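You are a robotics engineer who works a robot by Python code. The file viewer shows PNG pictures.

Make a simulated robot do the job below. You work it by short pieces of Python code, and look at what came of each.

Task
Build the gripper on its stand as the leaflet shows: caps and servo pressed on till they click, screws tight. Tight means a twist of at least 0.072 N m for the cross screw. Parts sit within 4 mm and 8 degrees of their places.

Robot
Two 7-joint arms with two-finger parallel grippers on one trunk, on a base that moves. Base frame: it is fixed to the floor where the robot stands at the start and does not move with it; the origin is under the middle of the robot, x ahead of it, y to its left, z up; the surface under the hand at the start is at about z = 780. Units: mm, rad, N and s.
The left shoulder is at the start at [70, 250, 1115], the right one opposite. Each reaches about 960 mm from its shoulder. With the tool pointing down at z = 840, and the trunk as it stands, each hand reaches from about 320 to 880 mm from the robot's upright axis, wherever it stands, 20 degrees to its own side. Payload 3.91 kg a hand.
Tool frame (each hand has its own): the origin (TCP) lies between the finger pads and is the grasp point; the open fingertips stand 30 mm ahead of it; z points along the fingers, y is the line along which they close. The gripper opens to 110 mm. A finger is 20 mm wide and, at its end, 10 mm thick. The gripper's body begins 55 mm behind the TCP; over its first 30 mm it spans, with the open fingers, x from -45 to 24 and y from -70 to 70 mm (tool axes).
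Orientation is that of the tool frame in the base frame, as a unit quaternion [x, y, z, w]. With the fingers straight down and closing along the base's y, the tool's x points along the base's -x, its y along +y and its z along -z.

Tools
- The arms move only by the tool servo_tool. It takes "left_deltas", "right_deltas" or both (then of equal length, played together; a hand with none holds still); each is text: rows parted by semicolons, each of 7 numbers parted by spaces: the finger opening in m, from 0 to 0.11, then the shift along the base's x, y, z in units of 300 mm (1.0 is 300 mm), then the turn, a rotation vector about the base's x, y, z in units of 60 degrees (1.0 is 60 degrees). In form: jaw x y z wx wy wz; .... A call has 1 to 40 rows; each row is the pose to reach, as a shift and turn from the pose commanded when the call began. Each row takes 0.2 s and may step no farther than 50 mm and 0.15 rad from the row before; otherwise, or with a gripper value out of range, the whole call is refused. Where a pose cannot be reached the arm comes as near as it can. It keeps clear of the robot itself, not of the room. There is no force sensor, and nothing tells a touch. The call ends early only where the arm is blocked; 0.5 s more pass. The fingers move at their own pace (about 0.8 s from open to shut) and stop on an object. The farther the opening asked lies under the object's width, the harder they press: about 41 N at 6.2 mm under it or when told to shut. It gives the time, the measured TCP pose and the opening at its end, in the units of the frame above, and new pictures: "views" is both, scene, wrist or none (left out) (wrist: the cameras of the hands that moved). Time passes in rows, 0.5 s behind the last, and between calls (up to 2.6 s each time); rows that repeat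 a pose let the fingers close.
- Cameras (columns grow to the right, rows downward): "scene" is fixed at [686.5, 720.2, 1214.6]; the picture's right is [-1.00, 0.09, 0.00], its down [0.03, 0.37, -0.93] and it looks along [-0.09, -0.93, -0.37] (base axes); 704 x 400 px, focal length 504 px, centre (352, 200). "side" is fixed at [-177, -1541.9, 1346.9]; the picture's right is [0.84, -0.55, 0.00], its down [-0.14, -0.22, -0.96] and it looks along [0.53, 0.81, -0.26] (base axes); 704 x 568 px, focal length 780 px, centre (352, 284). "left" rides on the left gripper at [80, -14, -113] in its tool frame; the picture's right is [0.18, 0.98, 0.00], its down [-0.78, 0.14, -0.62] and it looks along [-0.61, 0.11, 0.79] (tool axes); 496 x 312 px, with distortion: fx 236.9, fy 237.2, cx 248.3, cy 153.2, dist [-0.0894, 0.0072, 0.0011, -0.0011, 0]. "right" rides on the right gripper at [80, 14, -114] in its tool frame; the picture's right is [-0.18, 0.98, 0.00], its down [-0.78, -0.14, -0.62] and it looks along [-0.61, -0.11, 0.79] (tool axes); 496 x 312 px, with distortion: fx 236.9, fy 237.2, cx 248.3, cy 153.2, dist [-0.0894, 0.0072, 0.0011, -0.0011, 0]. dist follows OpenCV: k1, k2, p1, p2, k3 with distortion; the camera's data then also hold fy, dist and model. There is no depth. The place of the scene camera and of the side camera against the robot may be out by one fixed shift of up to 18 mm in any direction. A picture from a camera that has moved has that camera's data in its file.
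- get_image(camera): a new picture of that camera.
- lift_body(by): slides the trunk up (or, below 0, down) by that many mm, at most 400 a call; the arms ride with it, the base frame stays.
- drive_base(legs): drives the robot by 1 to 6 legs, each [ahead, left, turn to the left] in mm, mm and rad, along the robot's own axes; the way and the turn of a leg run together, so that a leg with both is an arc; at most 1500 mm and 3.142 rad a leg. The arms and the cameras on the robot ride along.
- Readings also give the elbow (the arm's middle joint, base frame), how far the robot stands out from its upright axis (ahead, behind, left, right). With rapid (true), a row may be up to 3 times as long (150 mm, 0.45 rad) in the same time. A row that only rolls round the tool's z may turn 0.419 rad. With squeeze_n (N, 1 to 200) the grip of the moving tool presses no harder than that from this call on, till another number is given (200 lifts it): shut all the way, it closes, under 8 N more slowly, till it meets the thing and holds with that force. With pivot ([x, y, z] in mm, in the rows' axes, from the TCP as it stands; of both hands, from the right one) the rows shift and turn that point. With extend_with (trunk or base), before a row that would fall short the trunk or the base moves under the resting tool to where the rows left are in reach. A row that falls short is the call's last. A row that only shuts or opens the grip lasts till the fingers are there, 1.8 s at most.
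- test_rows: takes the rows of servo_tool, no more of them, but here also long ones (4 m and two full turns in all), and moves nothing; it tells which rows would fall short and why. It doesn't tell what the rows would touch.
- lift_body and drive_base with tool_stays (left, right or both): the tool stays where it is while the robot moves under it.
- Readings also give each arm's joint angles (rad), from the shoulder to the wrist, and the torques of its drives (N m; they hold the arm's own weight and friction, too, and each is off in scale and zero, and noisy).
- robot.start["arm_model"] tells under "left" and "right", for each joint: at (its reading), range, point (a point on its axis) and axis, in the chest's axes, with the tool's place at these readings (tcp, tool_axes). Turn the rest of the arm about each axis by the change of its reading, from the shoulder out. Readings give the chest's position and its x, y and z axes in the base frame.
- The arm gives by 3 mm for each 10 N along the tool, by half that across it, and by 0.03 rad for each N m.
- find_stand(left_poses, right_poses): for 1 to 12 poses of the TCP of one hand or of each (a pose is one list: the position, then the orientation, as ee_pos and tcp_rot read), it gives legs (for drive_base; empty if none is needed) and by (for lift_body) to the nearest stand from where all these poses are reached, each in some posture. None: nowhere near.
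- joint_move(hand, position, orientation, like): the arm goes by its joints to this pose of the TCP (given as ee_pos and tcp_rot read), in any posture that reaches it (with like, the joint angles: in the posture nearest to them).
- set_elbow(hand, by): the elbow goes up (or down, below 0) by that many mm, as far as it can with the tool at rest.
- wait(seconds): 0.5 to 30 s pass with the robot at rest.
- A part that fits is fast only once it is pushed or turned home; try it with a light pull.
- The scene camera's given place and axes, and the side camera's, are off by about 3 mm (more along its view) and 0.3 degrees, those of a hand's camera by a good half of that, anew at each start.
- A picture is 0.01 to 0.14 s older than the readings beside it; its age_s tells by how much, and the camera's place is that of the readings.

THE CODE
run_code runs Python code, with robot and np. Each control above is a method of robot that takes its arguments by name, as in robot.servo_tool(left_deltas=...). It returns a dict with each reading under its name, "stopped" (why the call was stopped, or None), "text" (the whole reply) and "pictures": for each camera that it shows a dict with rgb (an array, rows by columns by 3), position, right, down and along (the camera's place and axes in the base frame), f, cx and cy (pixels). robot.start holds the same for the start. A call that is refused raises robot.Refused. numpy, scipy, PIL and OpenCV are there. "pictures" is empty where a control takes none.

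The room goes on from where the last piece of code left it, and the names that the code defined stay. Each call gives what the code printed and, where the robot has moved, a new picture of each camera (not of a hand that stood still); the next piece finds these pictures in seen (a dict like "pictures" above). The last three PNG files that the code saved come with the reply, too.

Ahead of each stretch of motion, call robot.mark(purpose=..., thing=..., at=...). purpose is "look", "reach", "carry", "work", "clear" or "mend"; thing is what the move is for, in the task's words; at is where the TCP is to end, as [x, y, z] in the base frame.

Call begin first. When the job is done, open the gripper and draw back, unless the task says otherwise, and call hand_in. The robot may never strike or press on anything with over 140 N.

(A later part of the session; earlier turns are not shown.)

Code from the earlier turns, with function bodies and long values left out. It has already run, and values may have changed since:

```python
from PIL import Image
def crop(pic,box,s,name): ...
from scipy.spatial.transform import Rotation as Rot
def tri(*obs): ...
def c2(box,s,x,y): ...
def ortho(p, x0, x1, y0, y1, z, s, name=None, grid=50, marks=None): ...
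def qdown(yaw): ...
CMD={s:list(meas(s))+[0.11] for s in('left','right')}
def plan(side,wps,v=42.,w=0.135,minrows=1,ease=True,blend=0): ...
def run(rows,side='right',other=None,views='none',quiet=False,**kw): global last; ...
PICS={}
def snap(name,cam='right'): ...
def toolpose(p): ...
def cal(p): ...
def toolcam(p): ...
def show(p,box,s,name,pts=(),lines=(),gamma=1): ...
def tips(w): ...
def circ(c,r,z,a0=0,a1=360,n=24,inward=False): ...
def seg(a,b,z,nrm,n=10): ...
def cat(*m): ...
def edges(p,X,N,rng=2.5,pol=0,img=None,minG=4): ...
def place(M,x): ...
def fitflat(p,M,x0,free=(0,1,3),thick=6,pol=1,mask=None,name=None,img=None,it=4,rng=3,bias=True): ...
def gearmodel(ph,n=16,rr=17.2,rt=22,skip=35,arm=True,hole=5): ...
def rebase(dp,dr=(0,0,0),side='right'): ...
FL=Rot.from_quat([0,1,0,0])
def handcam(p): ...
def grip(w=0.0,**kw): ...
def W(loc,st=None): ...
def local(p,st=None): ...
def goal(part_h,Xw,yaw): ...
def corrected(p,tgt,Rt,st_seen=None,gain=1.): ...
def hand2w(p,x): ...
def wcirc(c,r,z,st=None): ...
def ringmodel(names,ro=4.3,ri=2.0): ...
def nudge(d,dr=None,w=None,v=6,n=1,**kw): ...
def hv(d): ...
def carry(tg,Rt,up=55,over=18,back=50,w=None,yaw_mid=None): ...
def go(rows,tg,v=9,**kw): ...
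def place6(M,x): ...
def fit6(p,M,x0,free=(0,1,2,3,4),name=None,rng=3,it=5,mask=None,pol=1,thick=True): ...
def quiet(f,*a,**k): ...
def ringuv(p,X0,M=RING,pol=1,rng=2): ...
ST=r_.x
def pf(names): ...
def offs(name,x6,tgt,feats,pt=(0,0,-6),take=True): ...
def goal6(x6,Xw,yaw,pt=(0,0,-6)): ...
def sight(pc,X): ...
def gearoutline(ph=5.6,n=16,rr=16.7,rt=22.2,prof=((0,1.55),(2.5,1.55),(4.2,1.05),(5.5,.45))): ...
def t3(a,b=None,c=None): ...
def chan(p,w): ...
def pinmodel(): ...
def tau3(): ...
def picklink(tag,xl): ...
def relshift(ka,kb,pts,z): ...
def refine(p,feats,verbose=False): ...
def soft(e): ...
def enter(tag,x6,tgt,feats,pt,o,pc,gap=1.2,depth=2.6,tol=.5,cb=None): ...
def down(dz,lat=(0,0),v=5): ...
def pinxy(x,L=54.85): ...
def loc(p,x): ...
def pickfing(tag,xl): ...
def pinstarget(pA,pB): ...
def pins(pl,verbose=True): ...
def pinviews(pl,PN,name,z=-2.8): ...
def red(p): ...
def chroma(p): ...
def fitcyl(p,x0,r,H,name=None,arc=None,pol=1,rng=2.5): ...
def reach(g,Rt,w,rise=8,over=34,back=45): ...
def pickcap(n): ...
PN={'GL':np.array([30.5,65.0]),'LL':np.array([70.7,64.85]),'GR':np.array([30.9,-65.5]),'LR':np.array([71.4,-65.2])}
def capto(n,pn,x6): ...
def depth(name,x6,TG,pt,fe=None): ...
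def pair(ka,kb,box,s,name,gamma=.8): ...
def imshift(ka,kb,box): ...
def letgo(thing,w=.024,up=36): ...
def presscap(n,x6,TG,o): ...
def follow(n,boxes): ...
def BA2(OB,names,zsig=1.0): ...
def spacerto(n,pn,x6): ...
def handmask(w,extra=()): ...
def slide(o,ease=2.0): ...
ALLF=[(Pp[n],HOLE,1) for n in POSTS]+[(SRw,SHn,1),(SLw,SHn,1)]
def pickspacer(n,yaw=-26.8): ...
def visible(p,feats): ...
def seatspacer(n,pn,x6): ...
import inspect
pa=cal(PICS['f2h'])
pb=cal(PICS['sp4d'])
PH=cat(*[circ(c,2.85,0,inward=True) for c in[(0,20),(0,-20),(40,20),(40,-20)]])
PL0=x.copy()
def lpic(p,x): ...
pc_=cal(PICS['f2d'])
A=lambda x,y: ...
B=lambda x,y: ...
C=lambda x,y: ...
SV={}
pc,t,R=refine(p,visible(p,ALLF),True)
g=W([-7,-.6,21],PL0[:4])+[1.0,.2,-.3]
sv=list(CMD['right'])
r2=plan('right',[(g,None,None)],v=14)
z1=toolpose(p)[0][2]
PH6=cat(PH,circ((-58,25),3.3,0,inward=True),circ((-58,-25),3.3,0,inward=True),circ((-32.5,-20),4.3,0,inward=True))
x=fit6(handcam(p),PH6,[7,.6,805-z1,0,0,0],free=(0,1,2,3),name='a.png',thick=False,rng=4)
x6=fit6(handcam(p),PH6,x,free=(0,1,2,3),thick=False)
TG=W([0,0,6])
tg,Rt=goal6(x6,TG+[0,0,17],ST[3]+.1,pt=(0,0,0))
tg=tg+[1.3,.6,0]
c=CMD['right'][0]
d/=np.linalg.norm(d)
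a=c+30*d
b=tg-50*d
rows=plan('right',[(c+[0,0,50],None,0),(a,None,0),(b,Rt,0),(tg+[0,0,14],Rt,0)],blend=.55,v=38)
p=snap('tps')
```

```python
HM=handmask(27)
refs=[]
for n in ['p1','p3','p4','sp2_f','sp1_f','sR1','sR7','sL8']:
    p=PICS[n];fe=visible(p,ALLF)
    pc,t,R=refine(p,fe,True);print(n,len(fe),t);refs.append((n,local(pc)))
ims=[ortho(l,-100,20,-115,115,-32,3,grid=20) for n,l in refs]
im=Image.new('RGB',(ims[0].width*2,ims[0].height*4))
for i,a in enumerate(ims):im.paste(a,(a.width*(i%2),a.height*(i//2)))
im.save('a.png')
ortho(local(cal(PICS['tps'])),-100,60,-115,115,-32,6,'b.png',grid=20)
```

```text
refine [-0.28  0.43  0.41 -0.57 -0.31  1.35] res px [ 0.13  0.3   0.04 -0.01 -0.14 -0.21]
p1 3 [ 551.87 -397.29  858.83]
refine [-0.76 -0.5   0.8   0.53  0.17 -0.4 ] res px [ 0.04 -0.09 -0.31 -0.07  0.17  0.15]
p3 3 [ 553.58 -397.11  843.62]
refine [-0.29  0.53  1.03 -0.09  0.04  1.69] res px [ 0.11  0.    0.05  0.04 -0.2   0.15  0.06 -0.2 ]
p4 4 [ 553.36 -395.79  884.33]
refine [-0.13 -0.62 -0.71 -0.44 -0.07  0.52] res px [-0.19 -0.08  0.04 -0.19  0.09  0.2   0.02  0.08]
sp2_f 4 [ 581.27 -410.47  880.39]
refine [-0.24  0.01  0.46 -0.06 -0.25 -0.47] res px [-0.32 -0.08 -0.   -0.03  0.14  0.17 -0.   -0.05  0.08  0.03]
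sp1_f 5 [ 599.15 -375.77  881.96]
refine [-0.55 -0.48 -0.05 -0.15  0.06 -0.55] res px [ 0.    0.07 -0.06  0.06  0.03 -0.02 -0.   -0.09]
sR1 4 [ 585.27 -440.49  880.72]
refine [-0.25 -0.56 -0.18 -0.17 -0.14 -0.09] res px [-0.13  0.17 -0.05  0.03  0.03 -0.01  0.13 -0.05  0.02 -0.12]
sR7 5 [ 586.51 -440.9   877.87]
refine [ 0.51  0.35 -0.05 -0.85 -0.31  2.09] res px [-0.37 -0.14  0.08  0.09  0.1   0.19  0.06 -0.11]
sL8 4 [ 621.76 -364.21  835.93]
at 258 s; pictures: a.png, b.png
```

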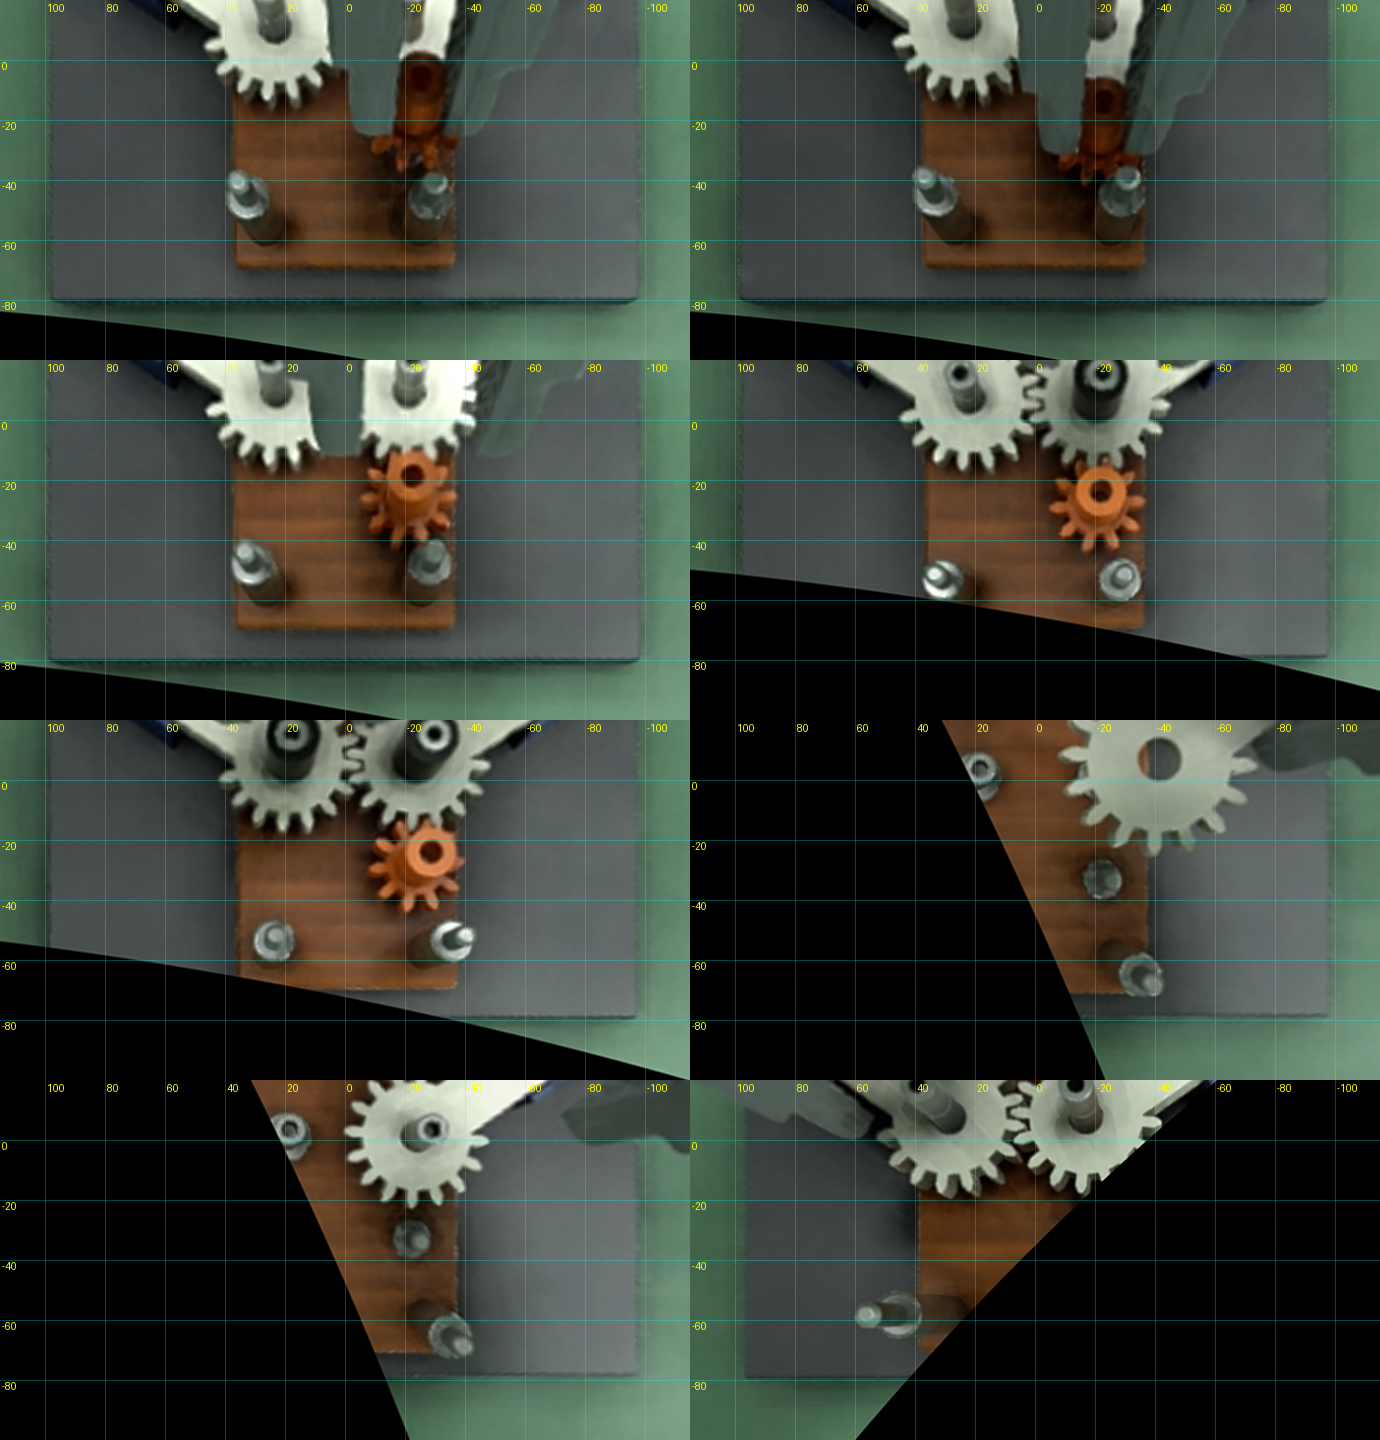

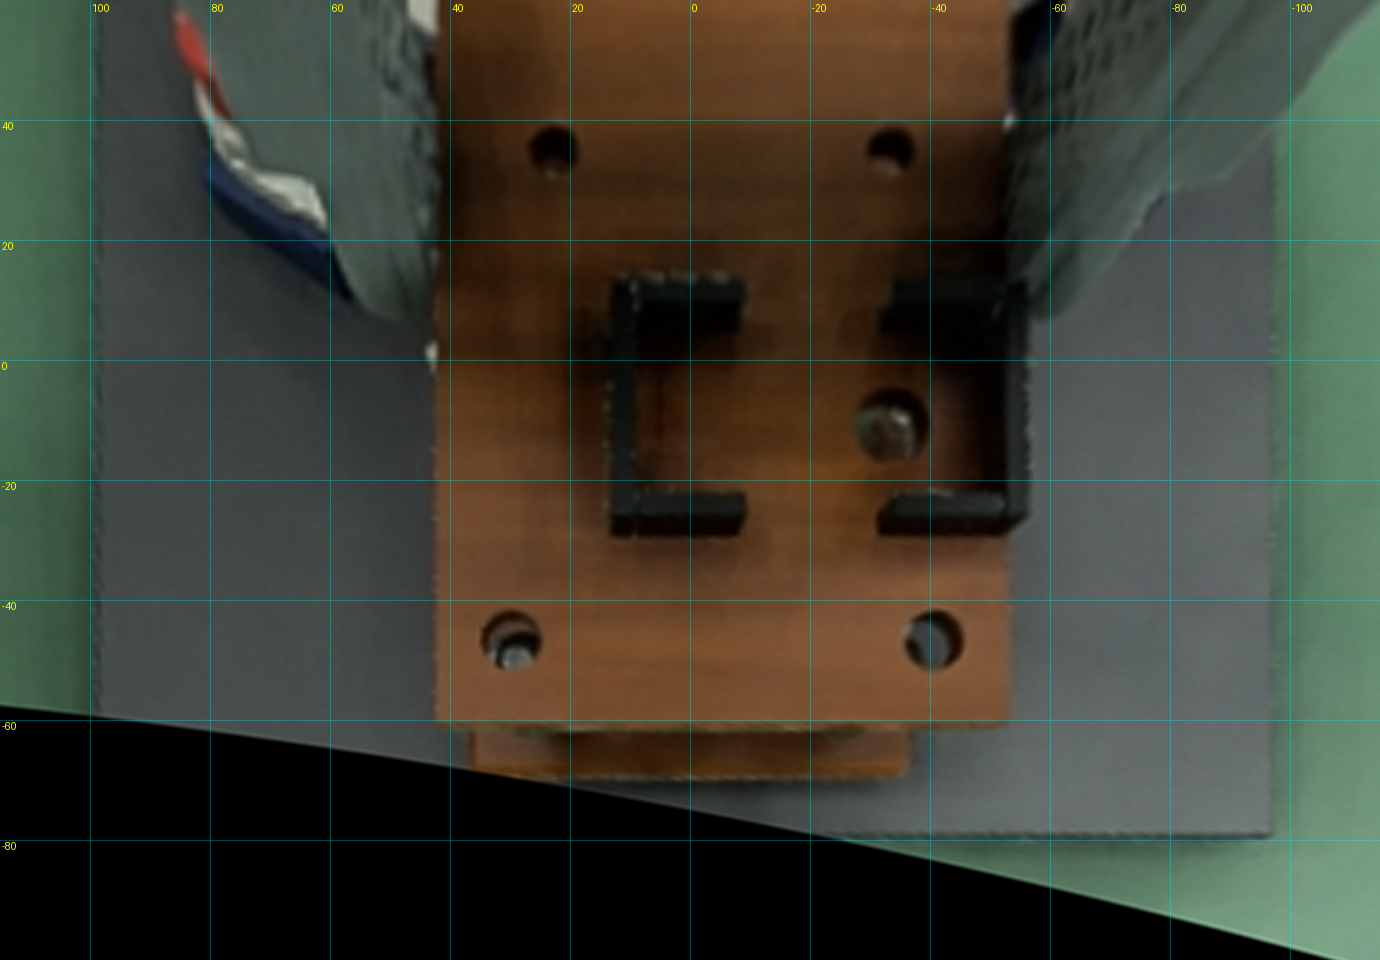

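```python
def oedge(l,axis,v0,a,b,z,ch,half=3.5,s=8):
    # edge at x=v0 (axis 0) or y=v0 (axis 1), along a..b
    if axis==0: im=np.array(ortho(l,v0-half,v0+half,a,b,z,s,grid=0)).astype(float)
    else: im=np.array(ortho(l,a,b,v0-half,v0+half,z,s,grid=0)).astype(float).transpose(1,0,2)
    if (im.sum(2)==0).mean()>.002:return np.nan
    g=(im@np.array(ch)).mean(1);v=v0+half-(np.arange(len(g))+.5)/s
    lo,hi=g[:8].mean(),g[-8:].mean();t=(g-lo)/(hi-lo)
    k=np.argmin(np.abs(t-.5));w=slice(max(k-14,0),k+15)
    return v[w][0]+.5/s-np.sum(1-t[w])/s
GRN=(-1,2,-1);BRN=(1,0,-1)
def standedges(l):
    return np.array([oedge(l,1,98,-45,-5,-32,GRN),oedge(l,1,-97.5,-75,-45,-32,GRN),oedge(l,1,-97.5,-35,-5,-32,GRN),oedge(l,0,-79,-92,-74,-32,GRN),oedge(l,0,-69.5,-32,-14,-32,BRN,half=2.5),oedge(l,1,-36.2,-68,-64,-32,BRN)])
for n,l in refs:print(n,l['position'].round(0),standedges(l))
l=local(cal(PICS['tps']));print('now',l['position'].round(0),standedges(l))
print(fit6(l,PH6,[0,0,23,0,0,0],free=(0,1,2,3),thick=False))
show(l,(262,16,298,50),24,'a.png',lines=[circ((-57.9,24.9),2.5,11.4,0,359,40)[0],circ((-57.9,24.9),6,0,0,359,40)[0]],gamma=.6)
show(l,(172,36,208,70),24,'b.png',lines=[circ((-57.9,-24.9),2.5,11.4,0,359,40)[0],circ((-57.9,-24.9),6,0,0,359,40)[0]],gamma=.6)
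```

```text
p1 [-113.   -8.  145.] [ 98.49 -98.14 -98.09 -80.69 -69.39 -36.56]
p3 [-112.   -7.  130.] [ 98.55 -97.94 -97.97 -80.9  -69.34 -36.22]
p4 [-113.   -6.  171.] [ 98.93 -98.51 -98.41 -80.76 -69.62 -36.58]
sp2_f [-81.  -6. 167.] [ 98.26 -98.06 -98.09    nan    nan -36.39]
sp1_f [-81.  33. 169.] [ 99.03 -97.58 -97.61 -79.87 -69.59 -37.29]
sR1 [-20.  29. 167.] [   nan -97.98 -98.05 -78.96 -71.09 -39.44]
sR7 [-18.  28. 165.] [   nan -97.58 -97.74 -78.77 -71.02 -36.75]
sL8 [-58. -40.  99.] [97.11   nan   nan   nan   nan   nan]
now [-85.  14. 156.] [ 99.06 -97.53 -97.47 -80.22 -69.82 -36.69]
fit6 [ 0.35  0.05 22.1   0.04  0.    0.  ] n 161 rms 0.45 bias 0.00
[ 0.35  0.05 22.1   0.04  0.    0.  ]
at 258 s; pictures: a.png, b.png
```

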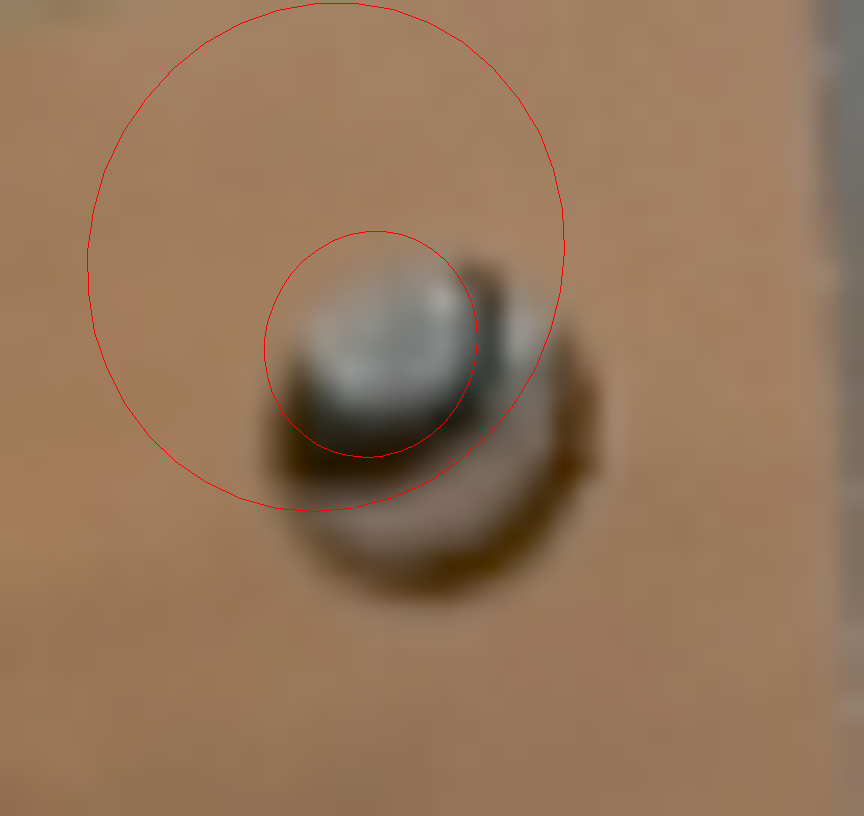

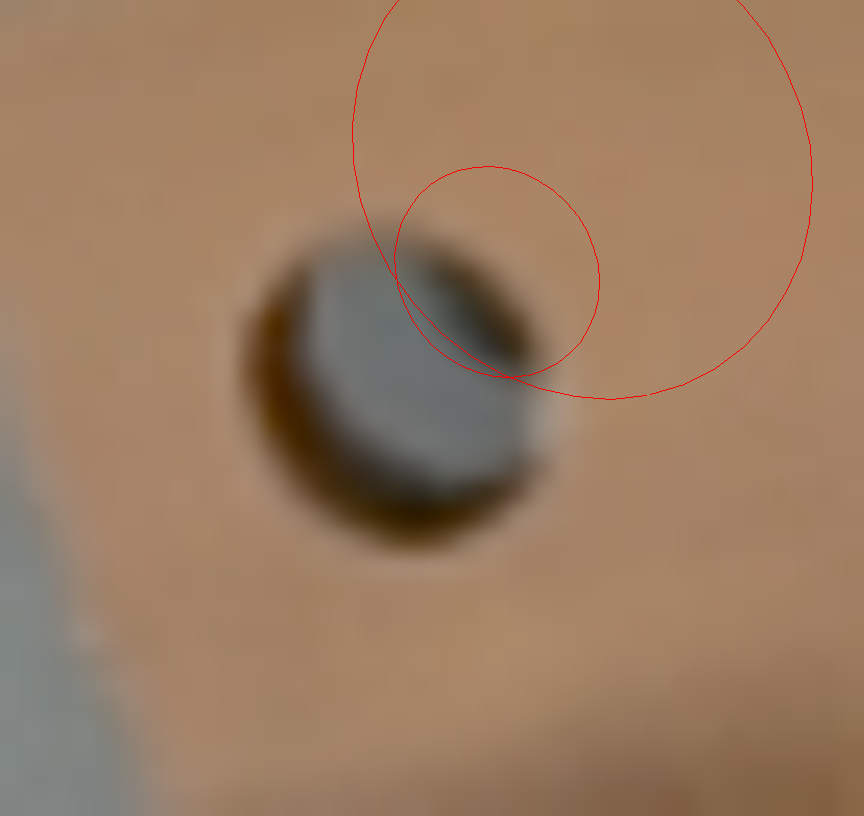

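```python
def plateoff(name,take=True):
    p=snap(name) if take else PICS[name];l=local(cal(p));e=standedges(l)
    sh=np.array([np.nanmean([e[3]+79.95,e[4]+69.55]),np.nanmean([e[0]-98.6,.5*(e[1]+e[2])+97.9]),0])
    xh=quiet(fit6,handcam(p),PH6,x6,free=(0,1,2,3,4),thick=False)
    t,R=toolpose(p);Rh=R*FL;Rs=Rot.from_euler('z',ST[3],degrees=True)
    o=Rs.inv().apply(t+Rh.apply(xh[:3])-ST[:3])-sh-[0,0,6]
    ee=(Rs.inv()*Rh*Rot.from_euler('ZYX',xh[3:6],degrees=True)).as_euler('ZYX',degrees=True)
    print('edges',e,'shift',sh,'in hand',xh,'\nplate off (local)',o,'ypr',ee,'tau3',tau3())
    return Rs.apply(o)
o=plateoff('tps',False)
c=CMD['right'][0];R=CMD['right'][1];e=-o;dz=o[2]-13
run([(c+[e[0],e[1],-dz*(i+1)/2],R,0) for i in range(2)])
o=plateoff('tp_a')
l=local(cal(PICS['tp_a']))
show(l,(262,16,298,50),24,'a.png',lines=[circ((-57.9,24.9),2.5,11.4,0,359,40)[0],circ((-57.9,24.9),6,0,0,359,40)[0]],gamma=.6)
show(l,(172,36,208,70),24,'b.png',lines=[circ((-57.9,-24.9),2.5,11.4,0,359,40)[0],circ((-57.9,-24.9),6,0,0,359,40)[0]],gamma=.6)
```

```text
edges [ 99.06 -97.53 -97.47 -80.22 -69.82 -36.69] shift [-0.27  0.43  0.  ] in hand [  6.     0.62 -19.22   0.15   0.59   0.  ] 
plate off (local) [ 0.11 -0.29 17.01] ypr [-0.12  0.73 -0.05] tau3 7.3
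t=258.6 right at [ 585.6 -391.   866.1] err [-1.25 -0.88  0.44] rot err(mrad) [-1.   4.4 -3.2] w 66.9 q [ 1.25  1.99 -1.53  2.34 -1.66  1.3  -1.95] tau [-0.31  5.96  7.28  0.21 -0.03 -0.05  0.01]
edges [ 98.56 -97.92 -97.9  -79.97 -69.45 -37.17] shift [ 0.04 -0.03  0.  ] in hand [  6.15   0.64 -19.42   0.22   0.46   0.  ] 
plate off (local) [-0.09 -0.45 13.23] ypr [-0.03  0.62 -0.14] tau3 7.28
at 259 s; pictures: scene, right, side, a.png, b.png
```

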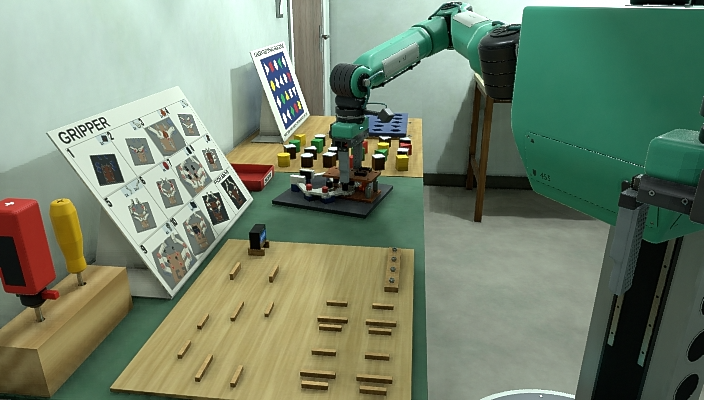

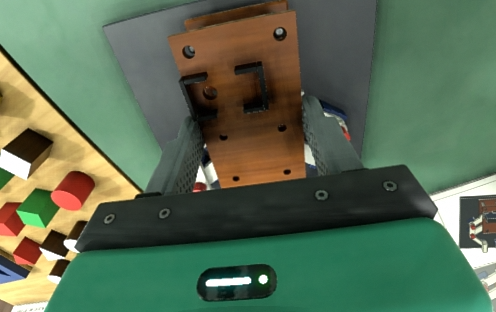

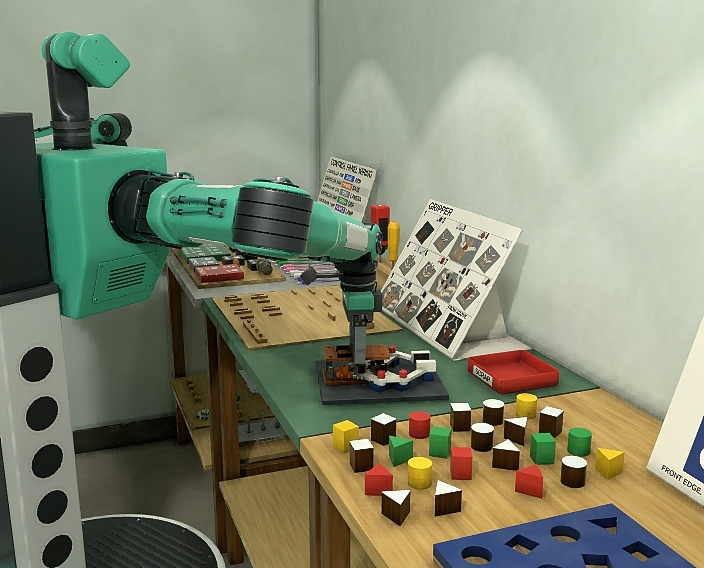

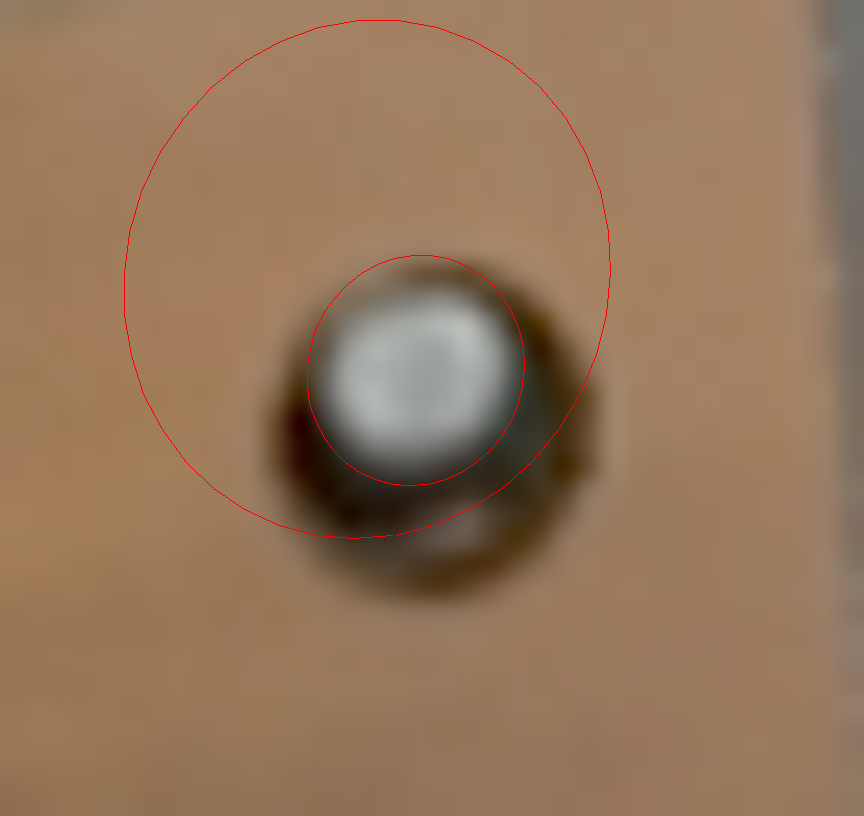

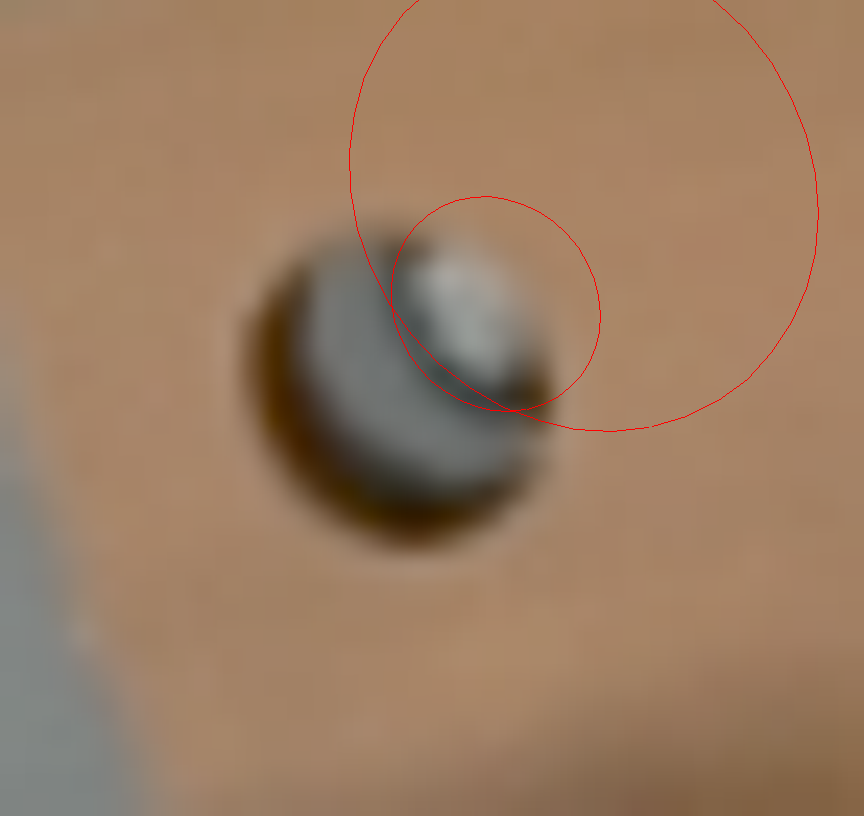

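```python
c=CMD['right'][0];R=CMD['right'][1];e=-o*.9
run([(c+[e[0],e[1],-d],R,0) for d in(2,4.5,7.5,10.8)])
o=plateoff('tp_b');crop(PICS['tp_b'],(150,0,330,190),6,'a.png')
```

```text
t=259.7 right at [ 586.6 -390.6  855.2] err [-0.51 -0.8   0.34] rot err(mrad) [-1.   4.4 -3.2] w 66.9 q [ 1.24  1.98 -1.56  2.33 -1.68  1.27 -1.94] tau [-0.11  6.79  7.36  0.52 -0.05 -0.05 -0.03]
edges [ 99.36 -97.23 -97.23 -79.92 -69.26 -36.37] shift [0.16 0.71 0.  ] in hand [  6.07   0.65 -19.45   0.06   0.45   0.  ] 
plate off (local) [0.4  0.76 2.47] ypr [-0.24  0.63 -0.11] tau3 7.36
at 260 s; pictures: scene, right, side, a.png
```

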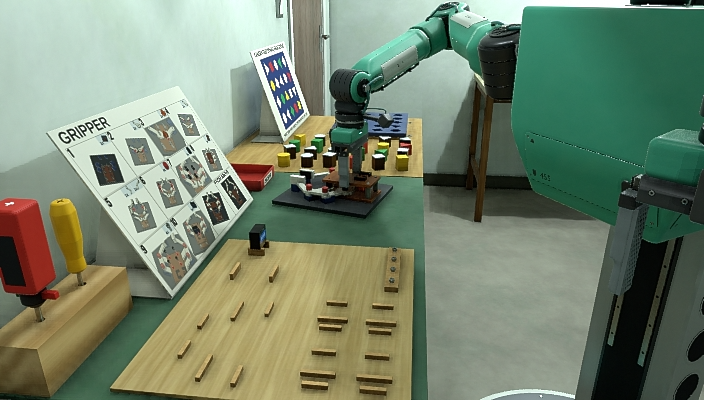

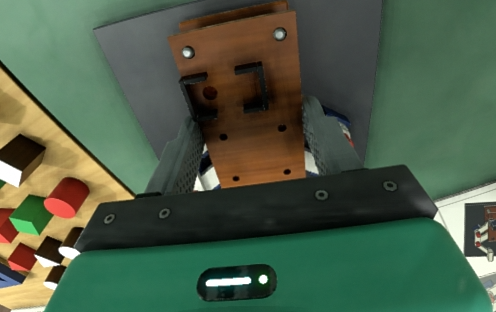

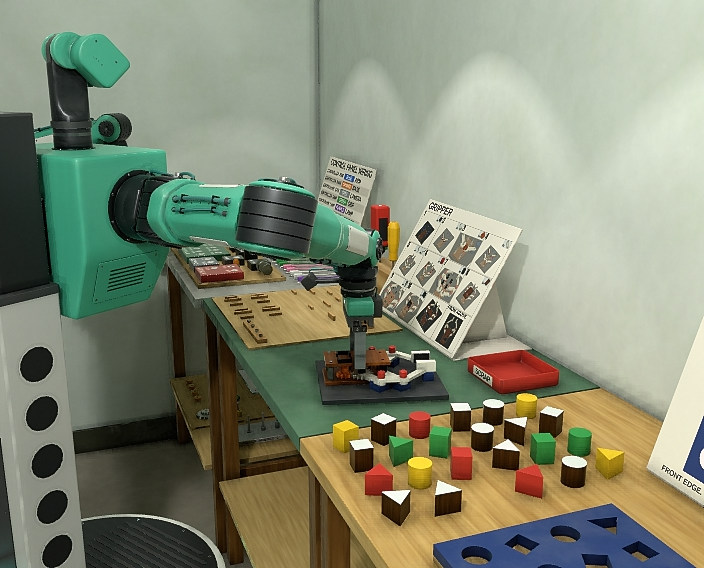

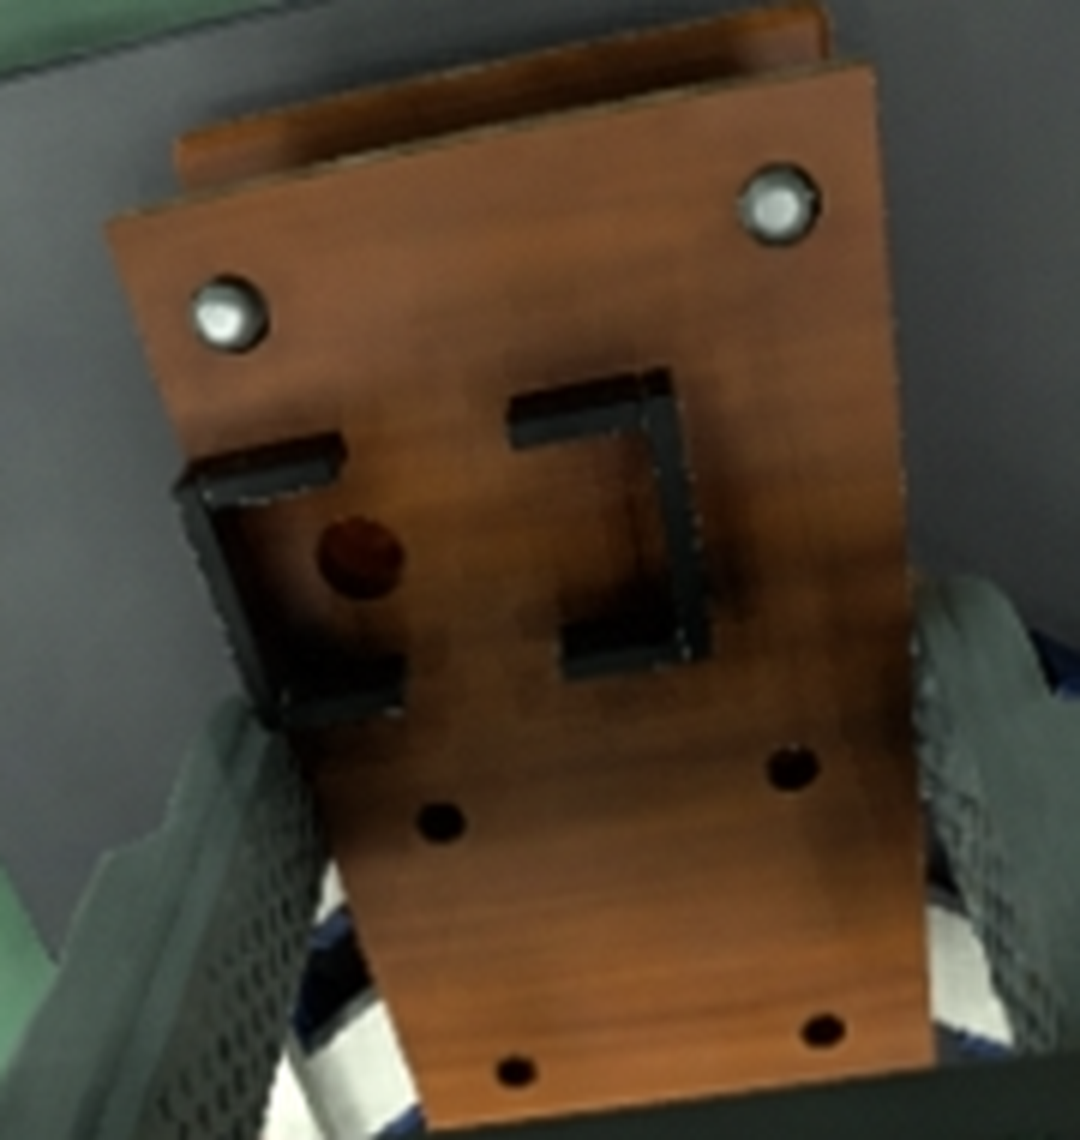

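```python
c=CMD['right'][0];R=CMD['right'][1];e=soft(-o)
run([(c+[e[0],e[1],-d],R,0) for d in(1,2.1,3.0)])
o=plateoff('tp_c');crop(PICS['tp_c'],(150,0,330,190),6,'a.png')
```

```text
t=260.5 right at [ 586.8 -391.   851.8] err [ 0.07 -0.93 -0.06] rot err(mrad) [-1.9  0.5 -3.2] w 66.9 q [ 1.24  1.98 -1.56  2.33 -1.69  1.26 -1.94] tau [-0.86  5.69  6.25  1.02  0.23 -0.04 -0.11]
edges [ 98.69 -97.07 -97.19 -79.99 -69.55 -36.5 ] shift [-0.02  0.43  0.  ] in hand [  5.78   0.66 -19.12   0.15   0.38   0.  ] 
plate off (local) [ 0.31 -0.08 -0.02] ypr [-0.16  0.38 -0.12] tau3 6.25
at 261 s; pictures: scene, side, a.png
```

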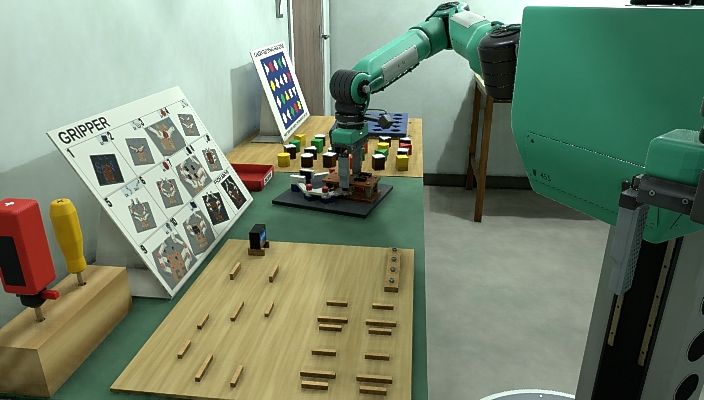

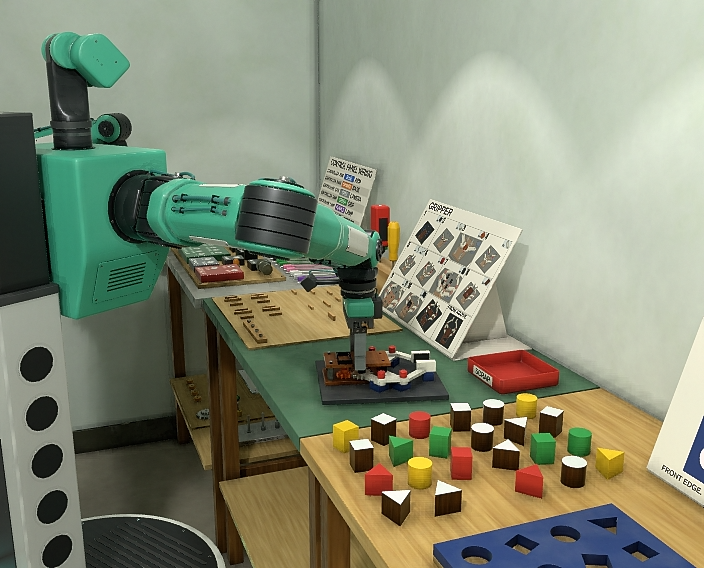

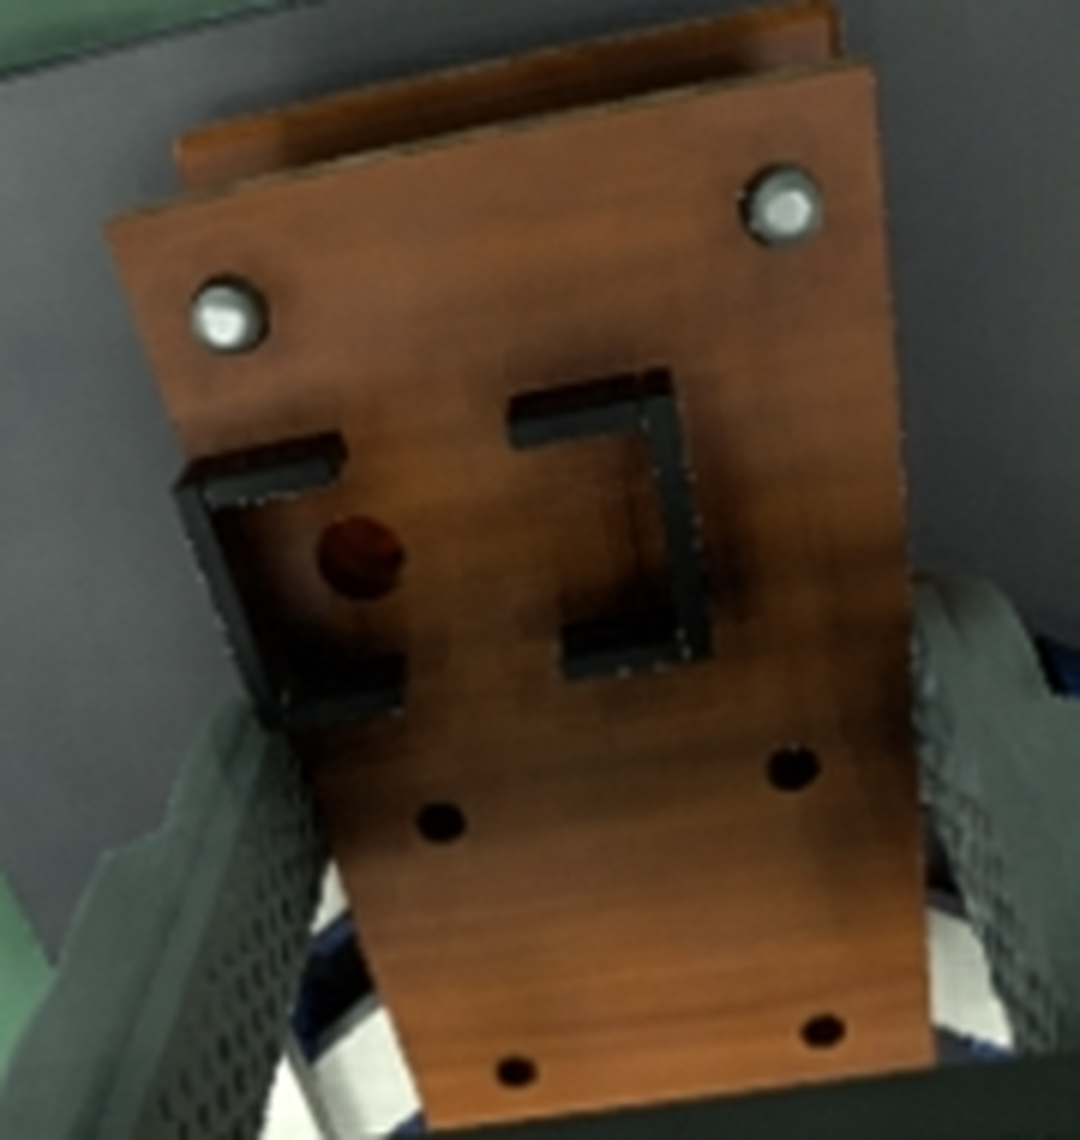

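```python
letgo('top plate',w=.076,up=44)
p=snap('tp_f');crop(p,(130,0,370,190),5,'a.png')
crop(PICS['lfB'],(0,0,496,312),3,'b.png');crop(PICS['lfA'],(0,0,496,312),3,'c.png')
```

```text
at 262 s; pictures: scene, right, side, a.png, b.png, c.png
```

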